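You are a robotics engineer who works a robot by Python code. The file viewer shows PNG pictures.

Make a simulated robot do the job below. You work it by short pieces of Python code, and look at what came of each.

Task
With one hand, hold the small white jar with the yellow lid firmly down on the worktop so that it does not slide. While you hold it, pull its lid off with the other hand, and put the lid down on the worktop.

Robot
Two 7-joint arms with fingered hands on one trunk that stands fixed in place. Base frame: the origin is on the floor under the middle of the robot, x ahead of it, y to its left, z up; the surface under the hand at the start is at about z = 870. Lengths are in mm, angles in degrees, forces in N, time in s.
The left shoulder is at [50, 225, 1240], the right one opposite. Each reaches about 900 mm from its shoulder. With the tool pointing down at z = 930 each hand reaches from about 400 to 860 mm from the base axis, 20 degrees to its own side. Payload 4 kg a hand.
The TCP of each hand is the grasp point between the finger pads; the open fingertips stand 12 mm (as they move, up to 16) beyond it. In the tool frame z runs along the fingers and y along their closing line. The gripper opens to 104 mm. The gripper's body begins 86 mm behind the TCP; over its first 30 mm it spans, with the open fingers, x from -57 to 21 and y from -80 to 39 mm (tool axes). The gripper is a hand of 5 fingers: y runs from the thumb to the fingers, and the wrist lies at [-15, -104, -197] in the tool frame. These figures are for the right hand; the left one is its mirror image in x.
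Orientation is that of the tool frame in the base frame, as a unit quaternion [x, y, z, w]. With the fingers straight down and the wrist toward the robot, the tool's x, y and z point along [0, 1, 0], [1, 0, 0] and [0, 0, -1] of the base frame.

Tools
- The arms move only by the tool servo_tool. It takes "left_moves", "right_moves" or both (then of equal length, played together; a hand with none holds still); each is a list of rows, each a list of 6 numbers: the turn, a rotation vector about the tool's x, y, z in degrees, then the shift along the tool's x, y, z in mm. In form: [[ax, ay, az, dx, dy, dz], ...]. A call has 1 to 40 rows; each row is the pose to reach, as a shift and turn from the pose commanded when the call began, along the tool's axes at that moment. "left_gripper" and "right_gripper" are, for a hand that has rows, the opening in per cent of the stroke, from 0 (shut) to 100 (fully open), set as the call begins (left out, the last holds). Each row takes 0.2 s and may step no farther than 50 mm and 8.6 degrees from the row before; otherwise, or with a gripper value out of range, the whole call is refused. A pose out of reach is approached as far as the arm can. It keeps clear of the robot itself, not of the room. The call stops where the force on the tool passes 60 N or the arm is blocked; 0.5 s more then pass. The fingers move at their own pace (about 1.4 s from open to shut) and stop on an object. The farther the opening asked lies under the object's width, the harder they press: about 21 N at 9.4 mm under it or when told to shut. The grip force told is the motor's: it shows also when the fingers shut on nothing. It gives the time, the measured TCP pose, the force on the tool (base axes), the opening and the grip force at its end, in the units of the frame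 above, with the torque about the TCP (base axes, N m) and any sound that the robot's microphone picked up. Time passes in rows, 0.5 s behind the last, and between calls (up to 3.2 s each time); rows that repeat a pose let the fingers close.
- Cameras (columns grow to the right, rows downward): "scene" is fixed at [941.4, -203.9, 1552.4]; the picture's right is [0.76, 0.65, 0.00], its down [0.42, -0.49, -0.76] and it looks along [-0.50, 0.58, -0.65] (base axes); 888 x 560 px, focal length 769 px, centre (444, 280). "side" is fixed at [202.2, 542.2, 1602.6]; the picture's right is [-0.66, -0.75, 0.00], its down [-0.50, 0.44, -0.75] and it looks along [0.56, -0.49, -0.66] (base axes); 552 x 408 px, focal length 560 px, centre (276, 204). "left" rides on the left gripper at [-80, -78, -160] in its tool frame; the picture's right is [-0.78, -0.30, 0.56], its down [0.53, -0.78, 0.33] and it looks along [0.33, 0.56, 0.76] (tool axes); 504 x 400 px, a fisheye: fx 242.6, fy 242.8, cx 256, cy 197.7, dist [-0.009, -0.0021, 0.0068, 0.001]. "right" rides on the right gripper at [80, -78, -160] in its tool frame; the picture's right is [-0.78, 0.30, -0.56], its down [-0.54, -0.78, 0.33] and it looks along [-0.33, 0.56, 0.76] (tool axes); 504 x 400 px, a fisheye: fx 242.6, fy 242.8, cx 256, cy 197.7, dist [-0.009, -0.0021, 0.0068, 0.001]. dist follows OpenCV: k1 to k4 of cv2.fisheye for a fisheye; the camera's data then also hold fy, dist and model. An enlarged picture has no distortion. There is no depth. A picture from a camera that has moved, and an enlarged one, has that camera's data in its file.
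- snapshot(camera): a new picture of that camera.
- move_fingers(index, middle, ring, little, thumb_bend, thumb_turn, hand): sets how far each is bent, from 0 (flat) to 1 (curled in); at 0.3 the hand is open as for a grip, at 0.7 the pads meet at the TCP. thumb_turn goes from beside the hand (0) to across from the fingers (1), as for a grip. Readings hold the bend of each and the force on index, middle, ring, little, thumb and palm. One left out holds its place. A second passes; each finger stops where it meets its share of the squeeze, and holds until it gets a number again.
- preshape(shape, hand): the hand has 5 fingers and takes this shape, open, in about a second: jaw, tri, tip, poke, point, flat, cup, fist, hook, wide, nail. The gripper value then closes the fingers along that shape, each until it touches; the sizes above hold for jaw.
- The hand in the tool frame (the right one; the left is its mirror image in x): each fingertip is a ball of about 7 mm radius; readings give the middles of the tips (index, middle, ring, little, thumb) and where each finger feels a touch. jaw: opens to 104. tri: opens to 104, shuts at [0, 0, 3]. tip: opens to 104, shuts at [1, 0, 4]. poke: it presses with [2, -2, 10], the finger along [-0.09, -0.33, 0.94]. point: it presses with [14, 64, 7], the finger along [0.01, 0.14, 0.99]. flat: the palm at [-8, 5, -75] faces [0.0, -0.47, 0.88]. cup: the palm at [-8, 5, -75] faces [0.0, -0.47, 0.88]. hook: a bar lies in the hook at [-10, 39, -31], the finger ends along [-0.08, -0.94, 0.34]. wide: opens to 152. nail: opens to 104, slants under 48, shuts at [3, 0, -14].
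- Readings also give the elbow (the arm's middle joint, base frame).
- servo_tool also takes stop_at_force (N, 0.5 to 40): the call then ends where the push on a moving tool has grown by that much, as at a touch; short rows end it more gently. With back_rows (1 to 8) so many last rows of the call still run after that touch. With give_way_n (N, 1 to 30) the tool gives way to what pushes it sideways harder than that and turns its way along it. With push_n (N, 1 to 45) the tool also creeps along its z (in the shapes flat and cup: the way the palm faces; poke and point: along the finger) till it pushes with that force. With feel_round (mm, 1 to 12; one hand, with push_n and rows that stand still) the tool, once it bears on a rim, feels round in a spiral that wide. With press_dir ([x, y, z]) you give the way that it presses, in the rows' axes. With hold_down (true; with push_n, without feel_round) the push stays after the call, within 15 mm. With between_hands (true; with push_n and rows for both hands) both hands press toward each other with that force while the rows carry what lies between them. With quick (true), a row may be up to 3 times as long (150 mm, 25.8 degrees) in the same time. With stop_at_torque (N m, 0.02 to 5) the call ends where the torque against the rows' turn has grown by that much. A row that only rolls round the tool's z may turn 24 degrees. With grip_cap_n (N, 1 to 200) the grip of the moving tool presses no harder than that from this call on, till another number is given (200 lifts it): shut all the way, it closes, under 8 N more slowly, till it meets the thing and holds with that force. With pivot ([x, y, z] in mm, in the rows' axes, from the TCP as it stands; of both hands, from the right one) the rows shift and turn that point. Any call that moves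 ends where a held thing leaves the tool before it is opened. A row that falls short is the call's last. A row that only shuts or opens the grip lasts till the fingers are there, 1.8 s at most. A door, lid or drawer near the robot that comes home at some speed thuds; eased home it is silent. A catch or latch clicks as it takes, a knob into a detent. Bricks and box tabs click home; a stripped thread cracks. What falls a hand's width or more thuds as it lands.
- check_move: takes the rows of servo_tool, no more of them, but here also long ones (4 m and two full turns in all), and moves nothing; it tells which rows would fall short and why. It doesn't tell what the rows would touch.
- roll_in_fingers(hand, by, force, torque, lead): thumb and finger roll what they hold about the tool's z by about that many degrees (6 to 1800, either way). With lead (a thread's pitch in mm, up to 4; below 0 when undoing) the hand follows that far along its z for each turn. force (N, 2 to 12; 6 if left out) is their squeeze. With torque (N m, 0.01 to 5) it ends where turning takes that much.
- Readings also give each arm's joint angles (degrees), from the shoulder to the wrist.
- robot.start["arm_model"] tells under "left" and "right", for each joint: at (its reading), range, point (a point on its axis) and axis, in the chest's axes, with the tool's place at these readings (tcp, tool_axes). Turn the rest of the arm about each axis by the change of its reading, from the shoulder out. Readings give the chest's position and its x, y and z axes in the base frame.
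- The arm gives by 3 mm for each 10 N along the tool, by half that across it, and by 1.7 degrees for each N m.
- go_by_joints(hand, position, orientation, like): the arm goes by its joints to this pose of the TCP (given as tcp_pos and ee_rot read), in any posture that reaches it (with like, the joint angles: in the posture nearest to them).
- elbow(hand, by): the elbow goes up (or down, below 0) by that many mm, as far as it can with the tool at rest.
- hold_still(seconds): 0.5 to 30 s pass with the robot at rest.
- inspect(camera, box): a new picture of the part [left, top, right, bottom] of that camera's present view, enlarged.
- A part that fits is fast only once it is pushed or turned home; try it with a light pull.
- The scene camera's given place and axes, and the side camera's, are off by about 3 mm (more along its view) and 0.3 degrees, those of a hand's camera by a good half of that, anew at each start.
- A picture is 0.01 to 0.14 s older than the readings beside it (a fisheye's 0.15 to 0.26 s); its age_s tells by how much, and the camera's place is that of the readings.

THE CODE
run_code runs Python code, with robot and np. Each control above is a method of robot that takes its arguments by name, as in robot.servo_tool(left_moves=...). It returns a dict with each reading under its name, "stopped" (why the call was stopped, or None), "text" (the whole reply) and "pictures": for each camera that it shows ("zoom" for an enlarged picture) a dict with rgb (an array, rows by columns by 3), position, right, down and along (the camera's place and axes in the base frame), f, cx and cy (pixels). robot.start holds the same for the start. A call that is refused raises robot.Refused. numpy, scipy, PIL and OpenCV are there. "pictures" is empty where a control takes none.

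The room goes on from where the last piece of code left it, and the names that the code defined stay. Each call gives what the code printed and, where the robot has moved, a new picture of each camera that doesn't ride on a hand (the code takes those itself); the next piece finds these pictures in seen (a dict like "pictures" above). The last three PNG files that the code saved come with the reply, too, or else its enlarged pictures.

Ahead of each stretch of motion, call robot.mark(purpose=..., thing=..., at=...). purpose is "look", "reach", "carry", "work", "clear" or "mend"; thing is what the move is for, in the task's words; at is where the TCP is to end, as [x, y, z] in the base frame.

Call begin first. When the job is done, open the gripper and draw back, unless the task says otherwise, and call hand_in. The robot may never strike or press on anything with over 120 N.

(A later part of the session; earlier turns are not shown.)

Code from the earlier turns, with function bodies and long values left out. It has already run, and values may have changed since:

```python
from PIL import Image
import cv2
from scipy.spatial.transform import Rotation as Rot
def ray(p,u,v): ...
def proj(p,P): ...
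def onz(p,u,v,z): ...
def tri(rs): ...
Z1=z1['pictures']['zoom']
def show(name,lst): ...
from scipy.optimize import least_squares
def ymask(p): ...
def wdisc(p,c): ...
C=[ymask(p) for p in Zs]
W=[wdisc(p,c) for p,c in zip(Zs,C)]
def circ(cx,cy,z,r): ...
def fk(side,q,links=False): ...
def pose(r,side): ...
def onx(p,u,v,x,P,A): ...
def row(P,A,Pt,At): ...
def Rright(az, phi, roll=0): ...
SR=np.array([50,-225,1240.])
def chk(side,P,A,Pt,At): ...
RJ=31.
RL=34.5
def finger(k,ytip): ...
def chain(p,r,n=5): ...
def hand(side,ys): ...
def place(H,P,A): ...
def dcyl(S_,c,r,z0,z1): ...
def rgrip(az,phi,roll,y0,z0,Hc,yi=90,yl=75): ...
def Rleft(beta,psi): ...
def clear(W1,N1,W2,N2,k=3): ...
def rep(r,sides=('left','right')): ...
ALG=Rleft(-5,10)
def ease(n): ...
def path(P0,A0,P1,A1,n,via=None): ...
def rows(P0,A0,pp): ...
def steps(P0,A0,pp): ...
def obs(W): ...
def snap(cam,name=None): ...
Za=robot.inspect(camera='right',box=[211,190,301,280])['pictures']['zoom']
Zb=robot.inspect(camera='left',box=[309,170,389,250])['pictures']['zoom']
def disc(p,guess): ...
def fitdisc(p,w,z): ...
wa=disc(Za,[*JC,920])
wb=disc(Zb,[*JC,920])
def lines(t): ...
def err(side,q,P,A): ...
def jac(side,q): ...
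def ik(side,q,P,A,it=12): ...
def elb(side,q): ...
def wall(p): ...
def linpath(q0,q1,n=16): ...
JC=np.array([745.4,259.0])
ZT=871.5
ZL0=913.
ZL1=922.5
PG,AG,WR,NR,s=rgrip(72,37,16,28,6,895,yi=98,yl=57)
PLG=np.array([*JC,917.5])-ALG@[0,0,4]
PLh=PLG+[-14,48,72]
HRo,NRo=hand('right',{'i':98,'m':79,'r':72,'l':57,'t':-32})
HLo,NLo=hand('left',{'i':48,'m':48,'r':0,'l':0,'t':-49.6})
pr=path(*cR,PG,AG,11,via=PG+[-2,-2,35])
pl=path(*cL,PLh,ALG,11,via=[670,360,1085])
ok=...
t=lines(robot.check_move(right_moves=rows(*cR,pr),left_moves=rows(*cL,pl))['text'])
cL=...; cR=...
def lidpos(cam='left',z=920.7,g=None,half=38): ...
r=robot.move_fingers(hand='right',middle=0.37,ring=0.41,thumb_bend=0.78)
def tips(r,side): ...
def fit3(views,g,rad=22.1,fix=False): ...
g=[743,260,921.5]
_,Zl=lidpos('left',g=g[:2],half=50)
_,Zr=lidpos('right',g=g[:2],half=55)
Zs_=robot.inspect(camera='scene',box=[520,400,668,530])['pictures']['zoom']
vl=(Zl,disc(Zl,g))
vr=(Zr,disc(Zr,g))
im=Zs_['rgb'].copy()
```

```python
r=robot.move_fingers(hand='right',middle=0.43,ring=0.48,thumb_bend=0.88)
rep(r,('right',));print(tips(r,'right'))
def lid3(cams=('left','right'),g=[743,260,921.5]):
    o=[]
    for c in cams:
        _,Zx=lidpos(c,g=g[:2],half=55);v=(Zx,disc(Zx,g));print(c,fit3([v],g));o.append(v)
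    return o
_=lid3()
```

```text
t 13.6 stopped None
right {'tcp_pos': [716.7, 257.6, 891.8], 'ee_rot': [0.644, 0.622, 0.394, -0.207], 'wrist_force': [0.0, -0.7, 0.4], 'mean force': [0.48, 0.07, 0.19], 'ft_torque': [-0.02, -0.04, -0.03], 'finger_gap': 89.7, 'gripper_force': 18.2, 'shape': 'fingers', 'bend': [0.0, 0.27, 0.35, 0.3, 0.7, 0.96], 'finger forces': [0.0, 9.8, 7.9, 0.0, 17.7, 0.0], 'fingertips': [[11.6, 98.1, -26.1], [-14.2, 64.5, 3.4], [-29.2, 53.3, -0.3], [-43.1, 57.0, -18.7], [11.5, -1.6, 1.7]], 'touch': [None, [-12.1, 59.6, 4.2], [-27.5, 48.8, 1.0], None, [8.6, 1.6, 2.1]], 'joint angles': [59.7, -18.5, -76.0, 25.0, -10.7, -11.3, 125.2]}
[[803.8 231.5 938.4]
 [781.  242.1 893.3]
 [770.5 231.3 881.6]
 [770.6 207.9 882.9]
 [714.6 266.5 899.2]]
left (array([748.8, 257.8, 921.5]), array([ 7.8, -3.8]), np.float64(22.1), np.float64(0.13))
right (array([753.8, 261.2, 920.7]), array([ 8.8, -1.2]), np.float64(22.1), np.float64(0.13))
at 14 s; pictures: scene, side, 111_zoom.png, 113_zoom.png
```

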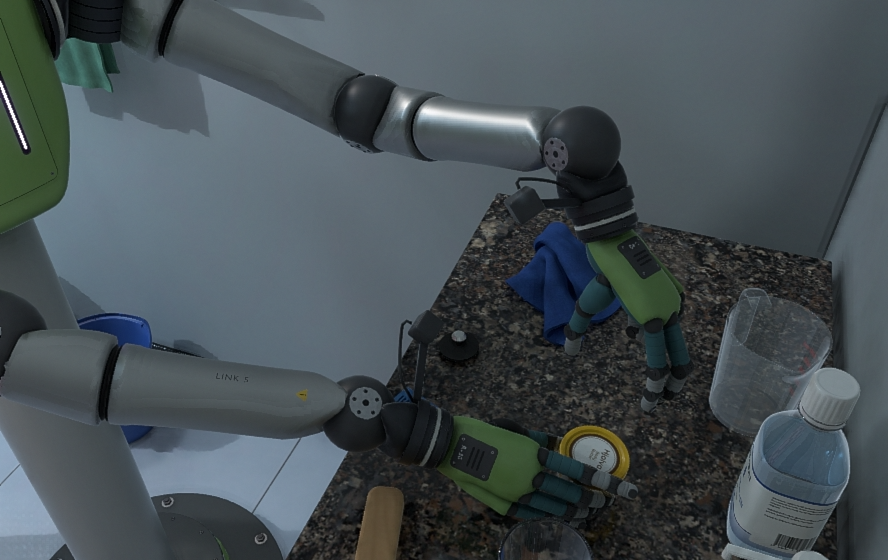

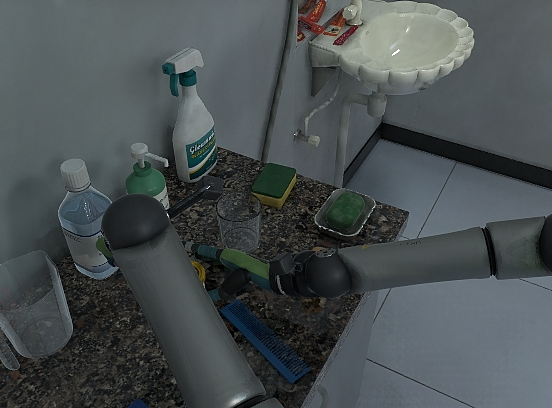

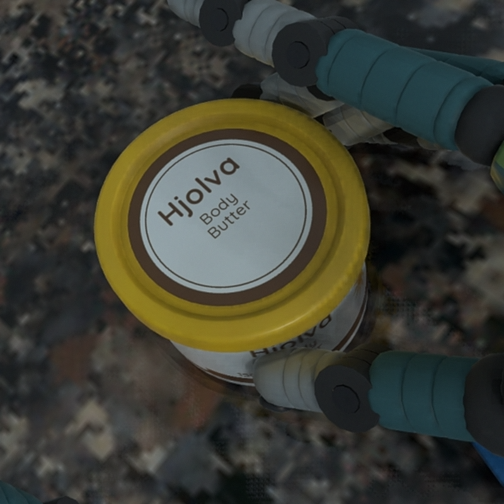

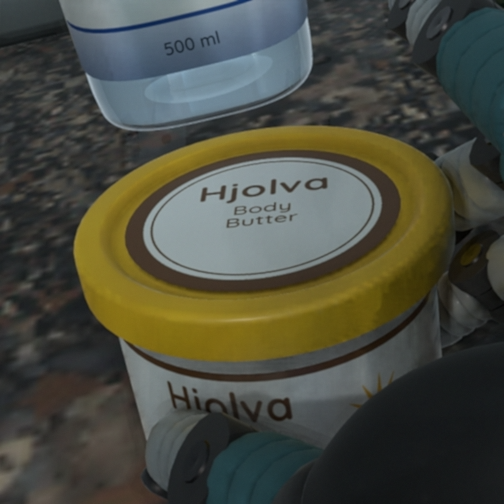

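```python
def lidfit(cam,g):
    _,Zx=lidpos(cam,g=g[:2],half=55)
    hsv=cv2.cvtColor(Zx['rgb'],cv2.COLOR_RGB2HSV)
    m=((hsv[...,1]<60)&(hsv[...,2]>85)).astype(np.uint8)
    mm=np.zeros_like(m);cv2.fillPoly(mm,[cv2.convexHull(ymask(Zx).astype(np.int32))],1);m*=cv2.erode(mm,np.ones((25,25)))
    m=cv2.morphologyEx(m,cv2.MORPH_CLOSE,np.ones((5,5)))
    cs,_=cv2.findContours(m,cv2.RETR_EXTERNAL,cv2.CHAIN_APPROX_NONE)
    w=max(cs,key=cv2.contourArea)[:,0,:].astype(float)
    f=fit3([(Zx,w)],g);print(cam,f);return f
fl=lidfit('left',[749,258,923]);fr=lidfit('right',[749,258,923])
tl=np.radians((fl[1]+fr[1])/2-[-0.2,-0.2]);n=np.array([*tl,1]);n/=np.linalg.norm(n)
ax=np.cross(n,[0,0,1]);ang=np.arcsin(np.linalg.norm(ax));ax/=np.linalg.norm(ax)
ctr=(fl[0]+fr[0])/2;base=ctr-n*49.5;dh=np.array([*n[:2],0]);dh/=np.linalg.norm(dh)
piv=base+RJ*(dh*np.cos(ang)-np.array([0,0,np.sin(ang)]))
print('tilt',np.degrees(ang).round(1),'base',base.round(1),'pivot',piv.round(1))
def turn(c,piv,rv): 
    M=Rot.from_rotvec(rv).as_matrix();return (piv+M@(c[0]-piv),M@c[1])
for k in (0.6,0.8,1.0):
    P2,A2=turn(cR,piv,ax*ang*k);d=P2+A2@[-15,-104.4,-197.3]-SR
    print(k,P2.round(1),np.linalg.norm(d).round(1),np.degrees(np.arctan2(d[1],d[0])).round(1),(np.array(r['right_fingertips'])@A2.T+P2).round().tolist())
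    print(lines(robot.check_move(right_moves=rows(*cR,[(P2,A2),(P2-[0,0,5],A2),(P2-[0,0,12],A2)]))['text']))
```

```text
left (array([749.1, 257.7, 921.8]), array([ 5.3, -1.9]), np.float64(22.1), np.float64(0.05))
right (array([747.6, 258.6, 927.2]), array([ 5. , -2.2]), np.float64(22.1), np.float64(0.06))
tilt 5.6 base [743.8 259.7 875.2] pivot [772.9 249.7 872.2]
0.6 [715.8 258.7 889.1] 673.2 33.6 [[800.0, 234.0, 941.0], [780.0, 243.0, 894.0], [770.0, 232.0, 882.0], [770.0, 209.0, 884.0], [713.0, 268.0, 896.0]]
right hand would fall short: row 3 (row 3: the arm would meet the robot's body; short by 9.0 mm and 0.0 degrees; no clear posture reaches the last pose from here)
0.8 [715.5 258.8 888. ] 673.5 33.7 [[799.0, 234.0, 941.0], [780.0, 243.0, 894.0], [770.0, 232.0, 882.0], [770.0, 209.0, 884.0], [713.0, 268.0, 895.0]]
right hand would fall short: row 3 (row 3: the arm would meet the robot's body; short by 10.0 mm and 0.0 degrees; no clear posture reaches the last pose from here)
1.0 [715.3 258.9 886.9] 673.7 33.8 [[798.0, 234.0, 942.0], [779.0, 244.0, 895.0], [770.0, 232.0, 882.0], [770.0, 209.0, 884.0], [713.0, 268.0, 894.0]]
right hand would fall short: row 3 (row 3: the arm would meet the robot's body; short by 7.0 mm and 0.0 degrees; no clear posture reaches the last pose from here)
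at 14 s; pictures: scene, side, 116_zoom.png, 118_zoom.png
```

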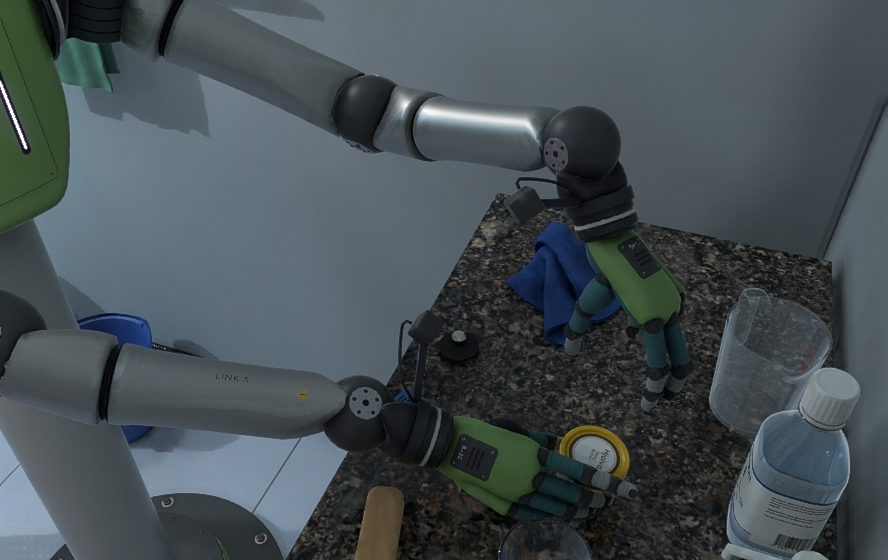

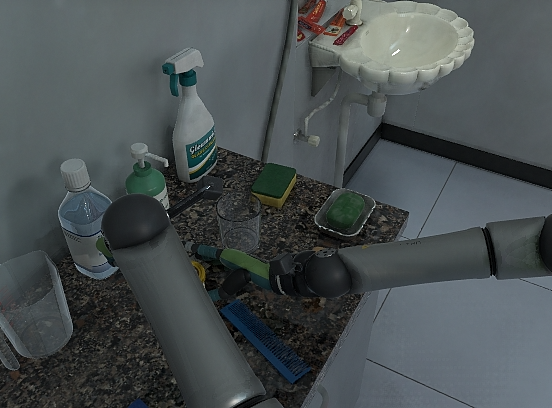

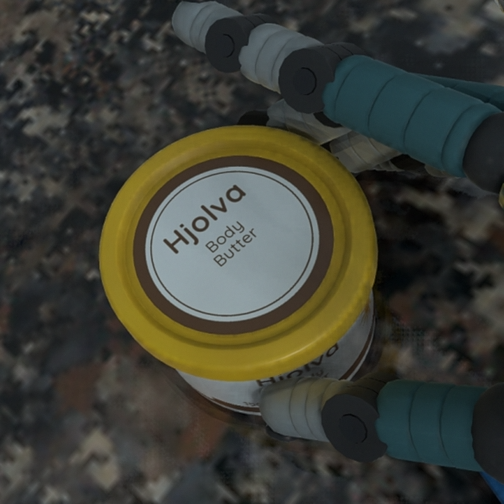

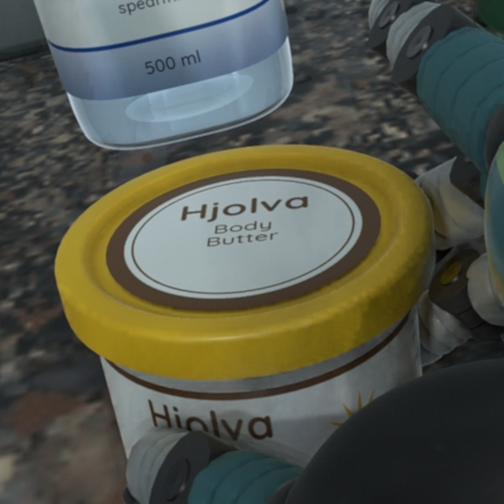

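```python
P2,A2=turn(cR,piv,ax*ang)
jb=np.array([743.7,259.6,890.])
for yaw in (-3,0,2,4,6):
  for sh in (0,3):
    P3,A3=turn((P2,A2),jb,np.radians([0,0,yaw]));P3=P3-sh*np.array([0.82,0.57,0])
    d=P3+A3@[-15,-104.4,-197.3]-SR
    pp=path(*cR,P3,A3,4)+[(P3-[0,0,k],A3) for k in range(2,22,2)]
    print(yaw,sh,np.linalg.norm(d).round(1),np.degrees(np.arctan2(d[1],d[0])).round(1),lines(robot.check_move(right_moves=rows(*cR,pp))['text'])[:150])
```

```text
-3 0 673.4 35.0 right hand would fall short: row 8, 9, 10, 11, 12, 13, 14 (row 8: the arm would meet the robot's body; short by 4.0 mm and 0.0 degrees; no clear postu
-3 3 670.6 35.0 right hand would fall short: row 11, 12, 13, 14 (row 11: the arm would meet the robot's body; short by 4.0 mm and 0.0 degrees; no clear posture reache
0 0 673.7 33.8 right hand would fall short: row 10, 11, 12, 13, 14 (row 10: the arm would meet the robot's body; short by 4.0 mm and 0.0 degrees; no clear posture re
0 3 671.0 33.8 right hand would fall short: row 13, 14 (row 13: the arm would meet the robot's body; short by 3.0 mm and 0.0 degrees; no clear posture reaches the la
2 0 674.4 33.1 right hand would fall short: row 10, 11, 12, 13, 14 (row 10: the arm would meet the robot's body; short by 4.0 mm and 0.0 degrees; no clear posture re
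2 3 671.7 33.1 right hand would fall short: row 13, 14 (row 13: the arm would meet the robot's body; short by 3.0 mm and 0.0 degrees; no clear posture reaches the la
4 0 675.5 32.3 right hand would fall short: row 8, 9, 10, 11, 12, 13, 14 (row 8: the arm would meet the robot's body; short by 3.0 mm and 0.0 degrees; no clear postu
4 3 672.8 32.3 right hand would fall short: row 12, 13, 14 (row 12: the arm would meet the robot's body; short by 4.0 mm and 0.0 degrees; no clear posture reaches th
6 0 676.9 31.6 right hand would fall short: row 7, 8, 9, 10, 11, 12, 13, 14 (row 7: the arm would meet the robot's body; short by 4.0 mm and 0.0 degrees; no clear po
6 3 674.2 31.6 right hand would fall short: row 10, 11, 12, 13, 14 (row 10: the arm would meet the robot's body; short by 4.0 mm and 0.0 degrees; no clear posture re
at 14 s; pictures: scene, side
```

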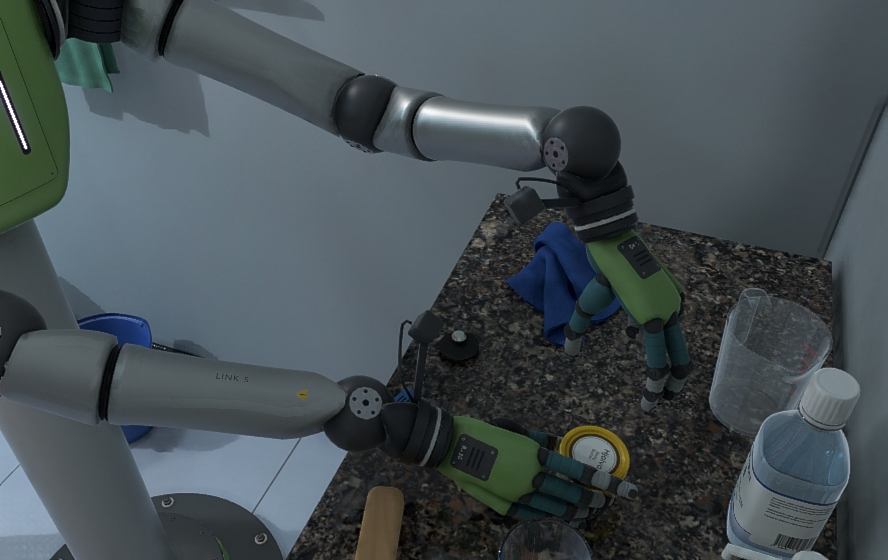

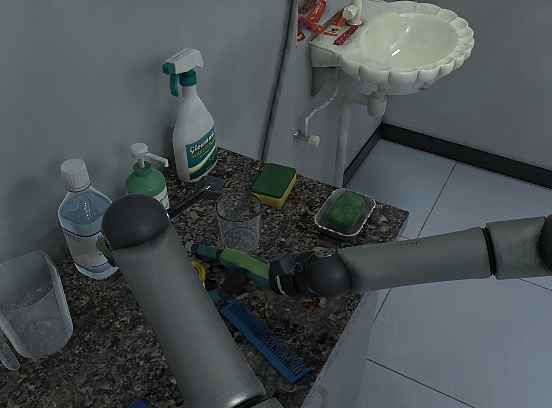

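```python
P3,A3=turn((P2,A2),jb,np.radians([0,0,1]));P3=P3-2*np.array([0.82,0.57,0])-[0,0,1]
robot.mark(purpose='work',thing='hold the small white jar down',at=[float(v) for v in (P3-[0,0,5]).round()])
r=robot.servo_tool(right_moves=rows(*cR,path(*cR,P3,A3,3)));cR=(P3,A3)
rep(r,('right',))
r=robot.servo_tool(right_moves=[[0]*6]*6,push_n=15,press_dir=[float(v) for v in A3.T@[0,0,-1]],hold_down=True)
print(r['text']);print(tips(r,'right'))
fl=lidfit('left',[744,258,921]);fr=lidfit('right',[744,258,923])
```

```text
t 14.5 stopped None
right {'tcp_pos': [713.1, 257.1, 888.1], 'ee_rot': [0.622, 0.643, 0.411, -0.176], 'wrist_force': [0.8, 0.5, 2.1], 'ft_torque': [-0.04, -0.08, 0.02], 'finger_gap': 89.8, 'gripper_force': 17.7, 'shape': 'fingers', 'bend': [0.0, 0.27, 0.35, 0.3, 0.7, 0.96], 'finger forces': [0.0, 10.2, 8.0, 0.0, 17.5, 0.0], 'fingertips': [[11.6, 98.1, -26.1], [-14.2, 64.5, 3.4], [-29.2, 53.3, -0.3], [-43.1, 57.0, -18.7], [10.6, -2.8, 2.3]], 'touch': [None, [-12.3, 59.9, 4.2], [-26.1, 50.4, 1.8], None, [9.3, 2.5, 1.0]], 'joint angles': [56.7, -18.5, -70.7, 25.3, -35.5, -10.1, 138.7], "joints allow a turn about the tool's z of": [0.0, 0.0]}
time_s: 16.4
left_tcp_pos: [731.0, 306.3, 993.4]
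left_ee_rot: [0.734, 0.674, -0.065, 0.059]
left_wrist_force: [-0.4, -0.6, 0.8]
left_mean force: [-0.01, -0.11, 0.12]
left_ft_torque: [0.04, -0.01, 0.0]
left_finger_gap: 82.3
left_gripper_force: 0.0
left_shape: tri
left_bend: [0.38, 0.38, 0.95, 0.96, 0.39, 0.98]
left_finger forces: [0.0, 0.0, 0.0, 0.1, 0.0, 0.0]
left_fingertips: [[-9.7, 48.3, 4.4], [8.8, 48.0, 3.1], [25.3, -7.2, -54.4], [35.6, -8.1, -61.6], [0.2, -49.6, 3.6]]
left_joint angles: [57.8, 31.8, -30.7, 62.9, 51.1, -70.6, 7.3]
left_elbow: [319.0, 403.5, 1093.2]
right_tcp_pos: [715.0, 258.8, 884.7]
right_ee_rot: [0.616, 0.645, 0.419, -0.168]
right_wrist_force: [0.1, -0.9, 3.7]
right_mean force: [-1.28, -1.99, 10.83]
right_ft_torque: [-0.03, -0.1, 0.02]
right_finger_gap: 88.6
right_gripper_force: 17.8
right_shape: fingers
right_bend: [0.0, 0.27, 0.35, 0.3, 0.7, 0.95]
right_finger forces: [0.0, 10.1, 7.8, 0.0, 17.4, 0.1]
right_fingertips: [[11.6, 98.1, -26.1], [-12.5, 64.0, 4.5], [-29.2, 53.3, -0.3], [-43.1, 57.0, -18.7], [12.3, -1.0, 2.4]]
right_touch: [-, [-12.3, 59.9, 3.8], [-26.4, 50.0, 0.9], -, [10.3, 3.2, 1.9]]
right_joint angles: [55.0, -20.3, -63.0, 22.8, -51.4, -8.4, 145.3]
right_elbow: [317.7, -86.1, 1061.6]
right joints allow a turn about the tool's z of: [0.0, 0.0]
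the right upper arm leant on something, up to 36 N
chest position: [-0.4, -1.1, 1240.8]
chest axes: [[1.0, 0.0, 0.0003], [0.0, 1.0, 0.0001], [-0.0003, -0.0001, 1.0]]
hardest press of base, trunk or arm so far: 31 N
stops so far: 1
stopped in row 6 (right hand): the arm was blocked (upper arm on the robot's body); the commanded pose is now the measured one
[[796.9 236.  941.4]
 [778.6 246.9 894.2]
 [770.2 233.6 881.3]
 [770.7 210.3 883.2]
 [712.5 268.8 892. ]]
left (array([743.7, 260.2, 918.6]), array([0.3, 0.1]), np.float64(22.1), np.float64(0.05))
right (array([741.8, 261.4, 924.6]), array([-0.5, -0.1]), np.float64(22.1), np.float64(0.07))
at 16 s; hardest press of base, trunk or arm so far: 31 N; pictures: scene, side, 137_zoom.png, 139_zoom.png
```

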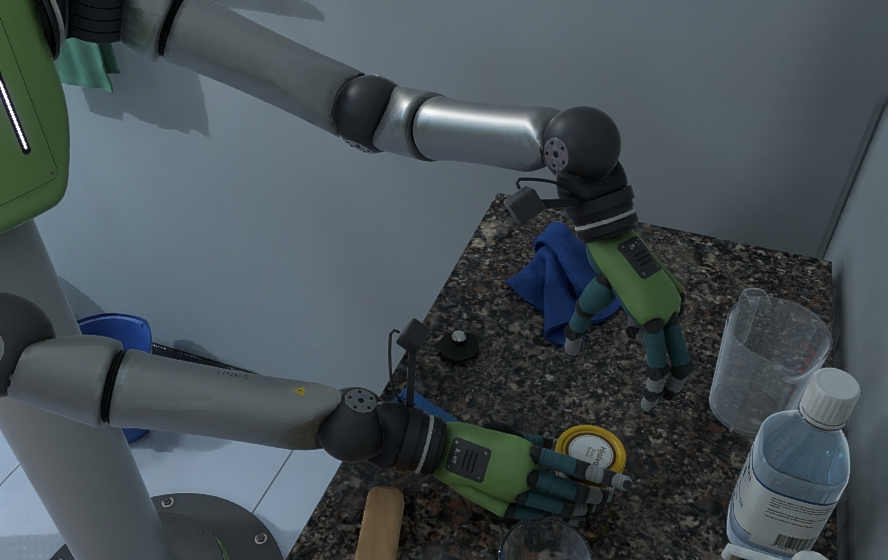

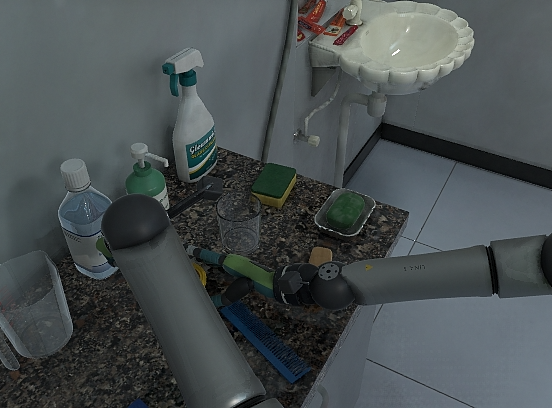

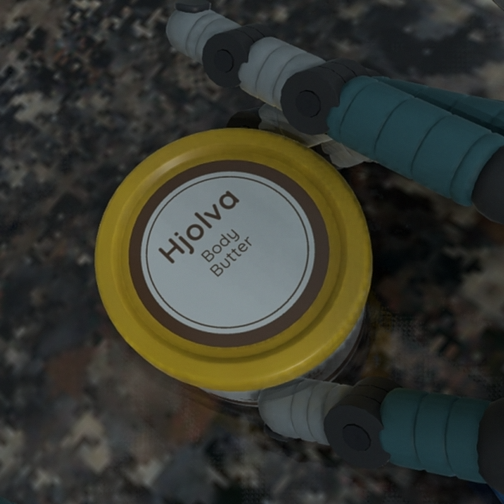

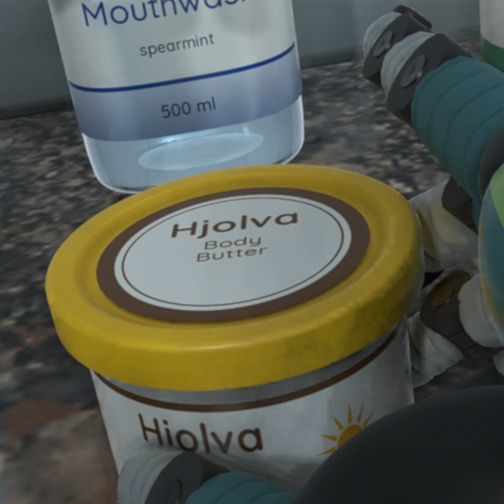

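```python
cR=pose(r,'right');qr=np.array(r['right_joint angles'])
d=cR[0]+cR[1]@[-15,-104.4,-197.3]-SR;print('wrist',np.linalg.norm(d).round(1),np.degrees(np.arctan2(d[1],d[0])).round(1))
p_,a_=fk('right',qr);print('model off',(p_-cR[0]).round(1),elb('right',qr).round(1))
def family(q0,P,A,n=16,st=8,sg=1):
    q=ik('right',q0,P,A,40);o=[q]
    for i in range(n):
        nv=np.linalg.svd(jac('right',q))[2][-1];nv=nv*np.sign(nv[2])*sg
        q=ik('right',q+nv*st,P,A,40);o.append(q)
    return o
for q in family(qr,p_,a_,n=18,st=12,sg=-1): print(q.round(1),elb('right',q).round(), fk('right',q,True)[2][2].round(1))
```

```text
wrist 675.3 33.5
model off [-1.4 -0.1 -0.7] [ 319.   -86.8 1062.7]
[ 55.  -20.3 -63.   22.8 -51.4  -8.4 145.3] [ 319.  -87. 1063.] [ 130.7 -188.5 1183.5]
[ 56.8 -19.6 -71.6  22.8 -49.9  -9.9 153.1] [ 324.  -90. 1068.] [ 132.8 -189.7 1185.8]
[ 58.7 -19.2 -80.6  22.8 -47.3 -11.3 160.2] [ 329.  -91. 1074.] [ 134.8 -190.5 1188.5]
[ 60.7 -19.  -89.6  22.8 -44.1 -12.8 166.9] [ 333.  -92. 1081.] [ 136.6 -190.8 1191.4]
[ 62.8 -19.2 -99.   22.8 -40.5 -14.2 173.4] [ 337.  -91. 1089.] [ 138.2 -190.5 1194.6]
[  64.8  -19.6 -108.4   22.8  -36.6  -15.5  179.8] [ 340.  -90. 1097.] [ 139.5 -189.7 1197.8]
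[  66.7  -20.4 -117.7   22.8  -32.5  -16.7  185.9] [ 342.  -86. 1104.] [ 140.4 -188.4 1201.1]
[  68.5  -21.4 -127.1   22.8  -28.3  -17.7  191.9] [ 343.  -82. 1111.] [ 141.  -186.6 1204.1]
[  70.   -22.7 -136.5   22.8  -24.   -18.6  197.8] [ 343.  -77. 1118.] [ 141.1 -184.4 1206.9]
[  71.3  -24.1 -145.4   22.9  -20.1  -19.4  203.7] [ 343.  -72. 1124.] [ 140.8 -182.1 1209.3]
[  72.5  -25.7 -154.8   23.2  -15.7  -20.2  209.5] [ 342.  -65. 1129.] [ 140.3 -179.4 1211.6]
[  73.4  -27.5 -164.1   23.4  -11.3  -20.8  215.2] [ 340.  -59. 1134.] [ 139.3 -176.5 1213.4]
[  73.5  -29.3 -173.6   22.7   -7.3  -20.8  220.9] [ 336.  -52. 1134.] [ 137.8 -173.5 1213.9]
[  73.4  -31.2 -183.1   22.5   -3.   -20.8  226.5] [ 332.  -45. 1135.] [ 136.1 -170.6 1214.3]
[  73.2  -33.  -192.6   22.6    1.3  -20.8  232. ] [ 328.  -38. 1136.] [ 134.3 -167.7 1214.6]
[  72.7  -34.8 -202.3   22.9    5.6  -20.8  237.4] [ 323.  -31. 1136.] [ 132.3 -165.  1214.3]
[  71.8  -36.5 -212.    23.1    9.7  -20.6  242.7] [ 318.  -25. 1134.] [ 130.2 -162.5 1213.6]
[  70.6  -38.  -221.7   23.4   13.7  -20.3  248.1] [ 313.  -20. 1132.] [ 128.  -160.3 1212.5]
[  69.   -39.3 -231.5   23.6   17.6  -19.9  253.4] [ 308.  -15. 1128.] [ 125.8 -158.4 1210.9]
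at 16 s; hardest press of base, trunk or arm so far: 31 N; pictures: none, as the robot has not moved
```

```python
def scenedisc():
    Zx=robot.inspect(camera='scene',box=[520,400,668,530])['pictures']['zoom']
    hsv=cv2.cvtColor(Zx['rgb'],cv2.COLOR_RGB2HSV)
    m=((hsv[...,0]>20)&(hsv[...,0]<34)&(hsv[...,1]>150)&(hsv[...,2]>60)).astype(np.uint8)
    m=cv2.morphologyEx(m,cv2.MORPH_OPEN,np.ones((3,3)));ys,xs=np.nonzero(m)
    k=(np.abs(xs-430)<220)&(np.abs(ys-240)<200)
    c=cv2.convexHull(np.stack([xs[k],ys[k]],1).astype(np.int32));mm=np.zeros_like(m);cv2.fillPoly(mm,[c],1)
    c=cv2.findContours(mm,cv2.RETR_EXTERNAL,cv2.CHAIN_APPROX_NONE)[0][0][:,0,:].astype(float)
    return Zx,c
def topfit(p,c):
    c=c[(c[:,1]<c[:,1].min()+110)&(c[:,0]>c[:,0].min()+40)]
    pts=np.array([onz(p,u,v,921) for u,v in c])[:,:2]
    return least_squares(lambda x:np.linalg.norm(pts-x,axis=1)-34.3,JC,loss='cauchy',f_scale=0.3).x
j0=topfit(Z1,C[0]);print('moved',(topfit(*scenedisc())-j0).round(1))
u=np.array([0.78,0.62,0])
for sh in (4,5,6):
    Pa=cR[0]-sh*u+[0,0,1.0]
    pp=[(cR[0]-0.4*sh*u+[0,0,1.5],cR[1]),(Pa,cR[1])]+[(Pa-[0,0,k],cR[1]) for k in range(2,20,2)]
    q=qr.copy();o=[]
    for p,a in pp: q=ik('right',q,p+(p_-cR[0]),a@cR[1].T@a_);o.append(round(q[1],1))
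    print(sh,o,lines(robot.check_move(right_moves=rows(*cR,pp))['text'])[:150])
```

```text
moved [-1.2  2.3]
4 [np.float64(-19.1), np.float64(-18.0), np.float64(-18.4), np.float64(-18.9), np.float64(-19.4), np.float64(-19.9), np.float64(-20.4), np.float64(-21.0), np.float64(-21.5), np.float64(-21.9), np.float64(-22.4)] right hand would fall short: row 11 (row 11: the arm would meet the robot's body; short by 5.0 mm and 0.0 degrees; no clear posture reaches the last p
5 [np.float64(-18.9), np.float64(-17.6), np.float64(-18.0), np.float64(-18.4), np.float64(-18.9), np.float64(-19.3), np.float64(-19.9), np.float64(-20.4), np.float64(-20.9), np.float64(-21.4), np.float64(-21.9)] every row is in reach
6 [np.float64(-18.7), np.float64(-17.1), np.float64(-17.5), np.float64(-17.9), np.float64(-18.4), np.float64(-18.8), np.float64(-19.3), np.float64(-19.8), np.float64(-20.4), np.float64(-20.9), np.float64(-21.4)] every row is in reach
at 16 s; hardest press of base, trunk or arm so far: 31 N; pictures: scene, side, 141_zoom.png
```

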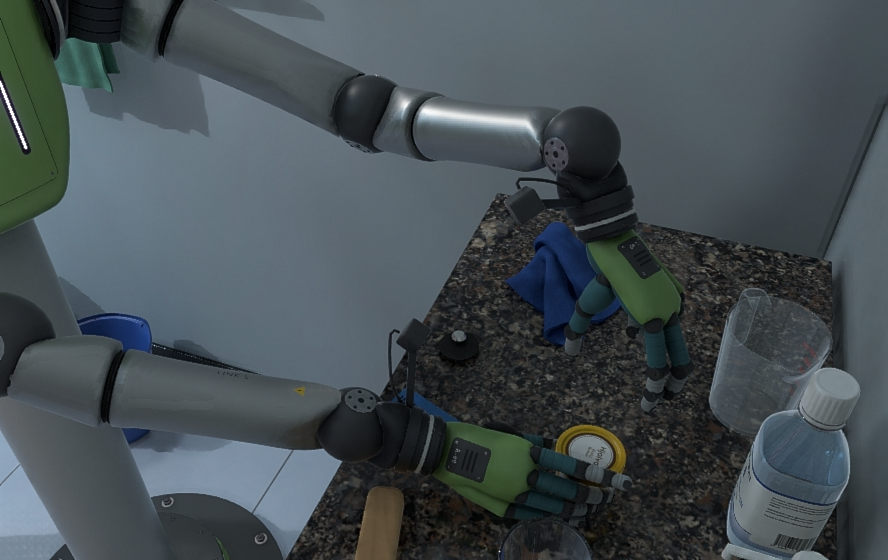

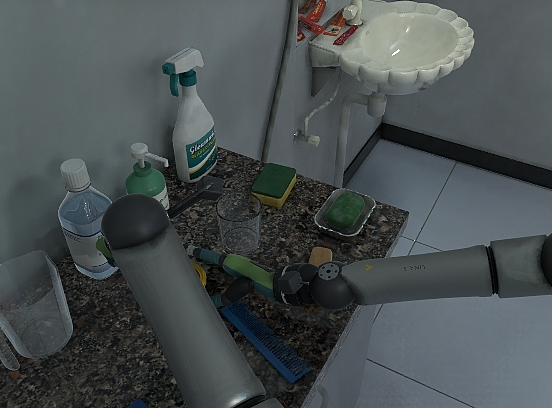

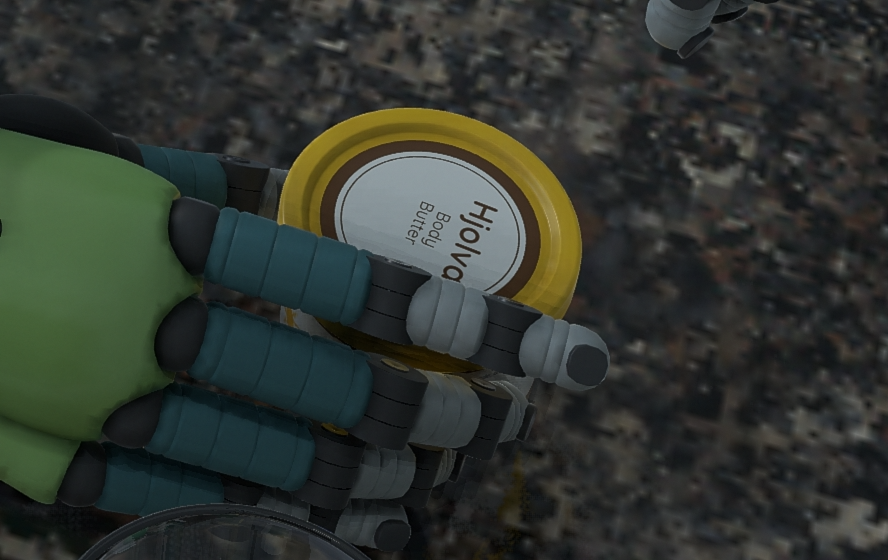

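```python
u=np.array([0.65,0.76,0]);Pa=cR[0]-6*u
pp=[(cR[0]-3*u+[0,0,1.5],cR[1]),(Pa+[0,0,1.5],cR[1]),(Pa-[0,0,1.5],cR[1]),(Pa-[0,0,4.5],cR[1]),(Pa-[0,0,4.5],cR[1])]
robot.mark(purpose='mend',thing='hold the small white jar down, upper arm clear of the trunk',at=[float(v) for v in pp[-1][0].round()])
r=robot.servo_tool(right_moves=rows(*cR,pp));cR=pp[-1]
print('\n'.join(l for l in r['text'].split('\n') if not l.startswith('left')));print(cR[0],tips(r,'right'))
print('moved',(topfit(*scenedisc())-j0).round(1))
fl=lidfit('left',[740,256,921]);fr=lidfit('right',[740,256,923])
```

```text
time_s: 17.7
right_tcp_pos: [711.7, 254.0, 883.2]
right_ee_rot: [0.615, 0.646, 0.421, -0.166]
right_wrist_force: [0.4, 0.3, 10.8]
right_ft_torque: [-0.06, -0.32, 0.03]
right_finger_gap: 88.0
right_gripper_force: 18.5
right_shape: fingers
right_bend: [0.0, 0.27, 0.35, 0.3, 0.7, 0.95]
right_finger forces: [0.0, 10.8, 8.1, 0.0, 18.0, 0.0]
right_fingertips: [[11.6, 98.1, -26.1], [-13.0, 65.6, 4.5], [-28.2, 52.7, 0.1], [-43.1, 57.0, -18.7], [12.3, -1.0, 2.4]]
right_touch: [-, [-10.9, 60.7, 3.7], [-26.1, 49.8, 1.4], -, [10.7, 2.6, 2.1]]
right_joint angles: [55.4, -17.8, -69.9, 26.5, -45.7, -10.8, 146.5]
right_elbow: [325.8, -99.7, 1062.7]
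right joints allow a turn about the tool's z of: [0.0, 0.0]
chest position: [-1.0, 0.4, 1239.9]
chest axes: [[1.0, -0.0001, 0.0005], [0.0001, 1.0, 0.0002], [-0.0005, -0.0002, 1.0]]
hardest press of base, trunk or arm so far: 31 N
stops so far: 1
[711.1  254.24 880.2 ] [[793.2 231.2 940.4]
 [776.8 241.6 893.3]
 [766.3 229.8 880.4]
 [767.4 205.5 882.1]
 [709.2 264.  890.4]]
moved [-4.1 -1.6]
left (array([740.6, 256.4, 919.2]), array([ 0.3, -0.3]), np.float64(22.1), np.float64(0.04))
right (array([740.1, 256.8, 922.9]), array([-0.4, -0.1]), np.float64(22.1), np.float64(0.08))
at 18 s; hardest press of base, trunk or arm so far: 31 N; pictures: scene, side, 147_zoom.png, 149_zoom.png, 151_zoom.png
```

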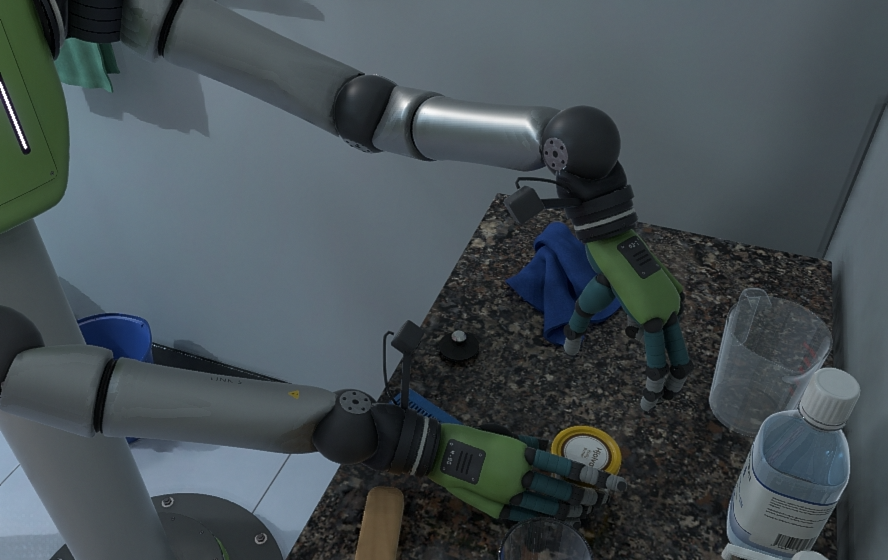

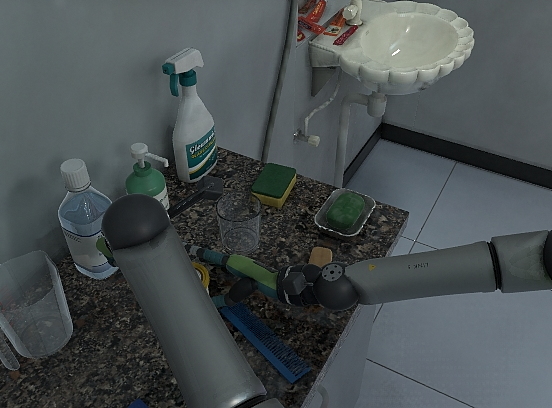

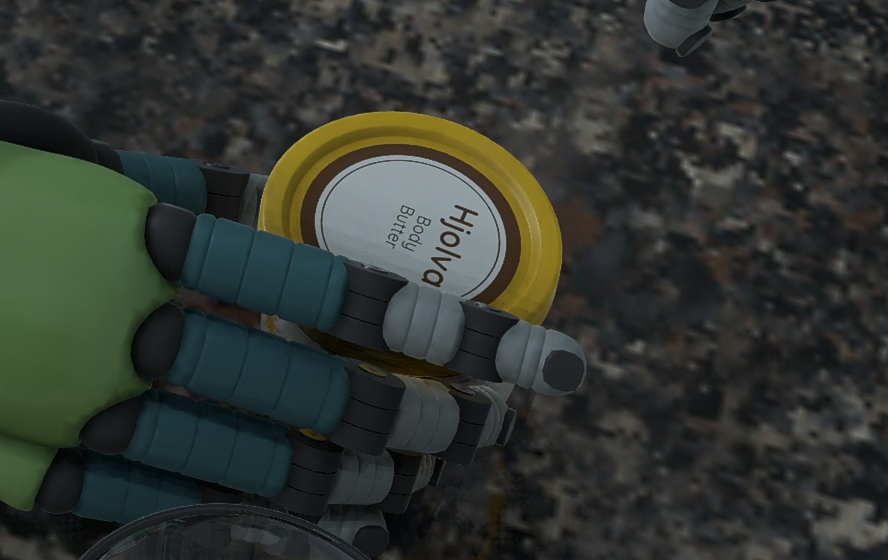

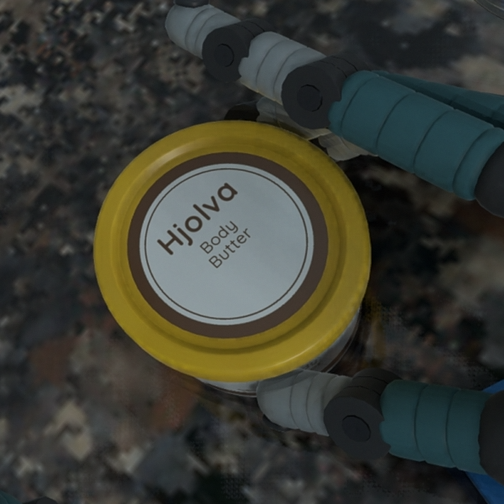

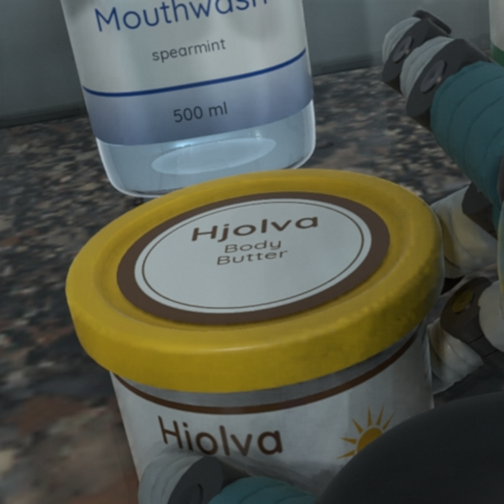

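```python
def hand_t(side,tp):
    tp=np.array(tp,float).copy()
    if side=='left': tp[:,0]*=-1
    H,N=hand('right',{k:tp[i,1] for i,k in enumerate('imrlt')})
    for i,k in enumerate('imrlt'):
        j=np.nonzero(N==k)[0];H[j,:3]+=np.linspace(0,1,len(j))[:,None]*(tp[i]-H[j[-1],:3])
    if side=='left':H[:,0]*=-1
    return H,N
HRn,NRn=hand_t('right',r['right_fingertips']);WR=place(HRn,*pose(r,'right'))
HLn,NLn=hand_t('left',r['left_fingertips']);WLn=place(HLn,*pose(r,'left'))
JC=np.array([740.4,256.5])
for psi in (5,10,15):
  for beta in (-5,0,4):
    A=Rleft(beta,psi);P=np.array([*JC,917.5])-A@[0,0,4]
    print(psi,beta,[clear(place(HLn,P+o,A),NLn,WR,NRn,3) for o in ([0,0,0],[0,8,22])])
ims=[]
for cam,box in (('right',[40,60,300,270]),('scene',[520,300,740,520])):
    Zx=robot.inspect(camera=cam,box=box)['pictures']['zoom'];im=np.clip((Zx['rgb']/255.)**0.7*255,0,255).astype(np.uint8)
    im=cv2.resize(im,None,fx=2,fy=2,interpolation=cv2.INTER_CUBIC)
    for t in list(tips(r,'left'))+list(tips(r,'right')):
        u_,v_=proj(Zx,t)[0];rr=Zx['f']*7/((t-Zx['position'])@Zx['along'])
        cv2.circle(im,(int(2*u_+.5),int(2*v_+.5)),int(2*rr),(255,0,0),1)
    for z in (913.3,921.2):
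        for u_,v_ in proj(Zx,circ(*JC,z,34.5))[::2]: cv2.circle(im,(int(2*u_+.5),int(2*v_+.5)),1,(0,255,0),-1)
    Image.fromarray(im).save(cam+'_ov.png')
```

```text
5 -5 [[('i-i', 1), ('i-m', 6), ('t-t', 8)], [('i-i', 6), ('m-i', 24), ('i-m', 27)]]
5 0 [[('i-i', 4), ('t-t', 6), ('i-m', 9)], [('i-i', 10), ('t-t', 28), ('m-i', 28)]]
5 4 [[('t-t', 3), ('i-i', 7), ('i-m', 12)], [('i-i', 13), ('t-t', 26), ('i-m', 31)]]
10 -5 [[('i-i', 2), ('i-m', 7), ('t-t', 8)], [('i-i', 6), ('m-i', 24), ('i-m', 28)]]
10 0 [[('i-i', 6), ('t-t', 6), ('i-m', 10)], [('i-i', 10), ('t-t', 28), ('m-i', 28)]]
10 4 [[('t-t', 3), ('i-i', 8), ('i-m', 12)], [('i-i', 13), ('t-t', 26), ('m-i', 32)]]
15 -5 [[('i-i', 4), ('i-m', 7), ('t-t', 8)], [('i-i', 6), ('m-i', 24), ('i-m', 28)]]
15 0 [[('t-t', 6), ('i-i', 7), ('i-m', 10)], [('i-i', 10), ('t-t', 28), ('m-i', 28)]]
15 4 [[('t-t', 3), ('i-i', 10), ('i-m', 13)], [('i-i', 14), ('t-t', 26), ('m-i', 32)]]
at 18 s; hardest press of base, trunk or arm so far: 31 N; pictures: right_ov.png, scene_ov.png
```

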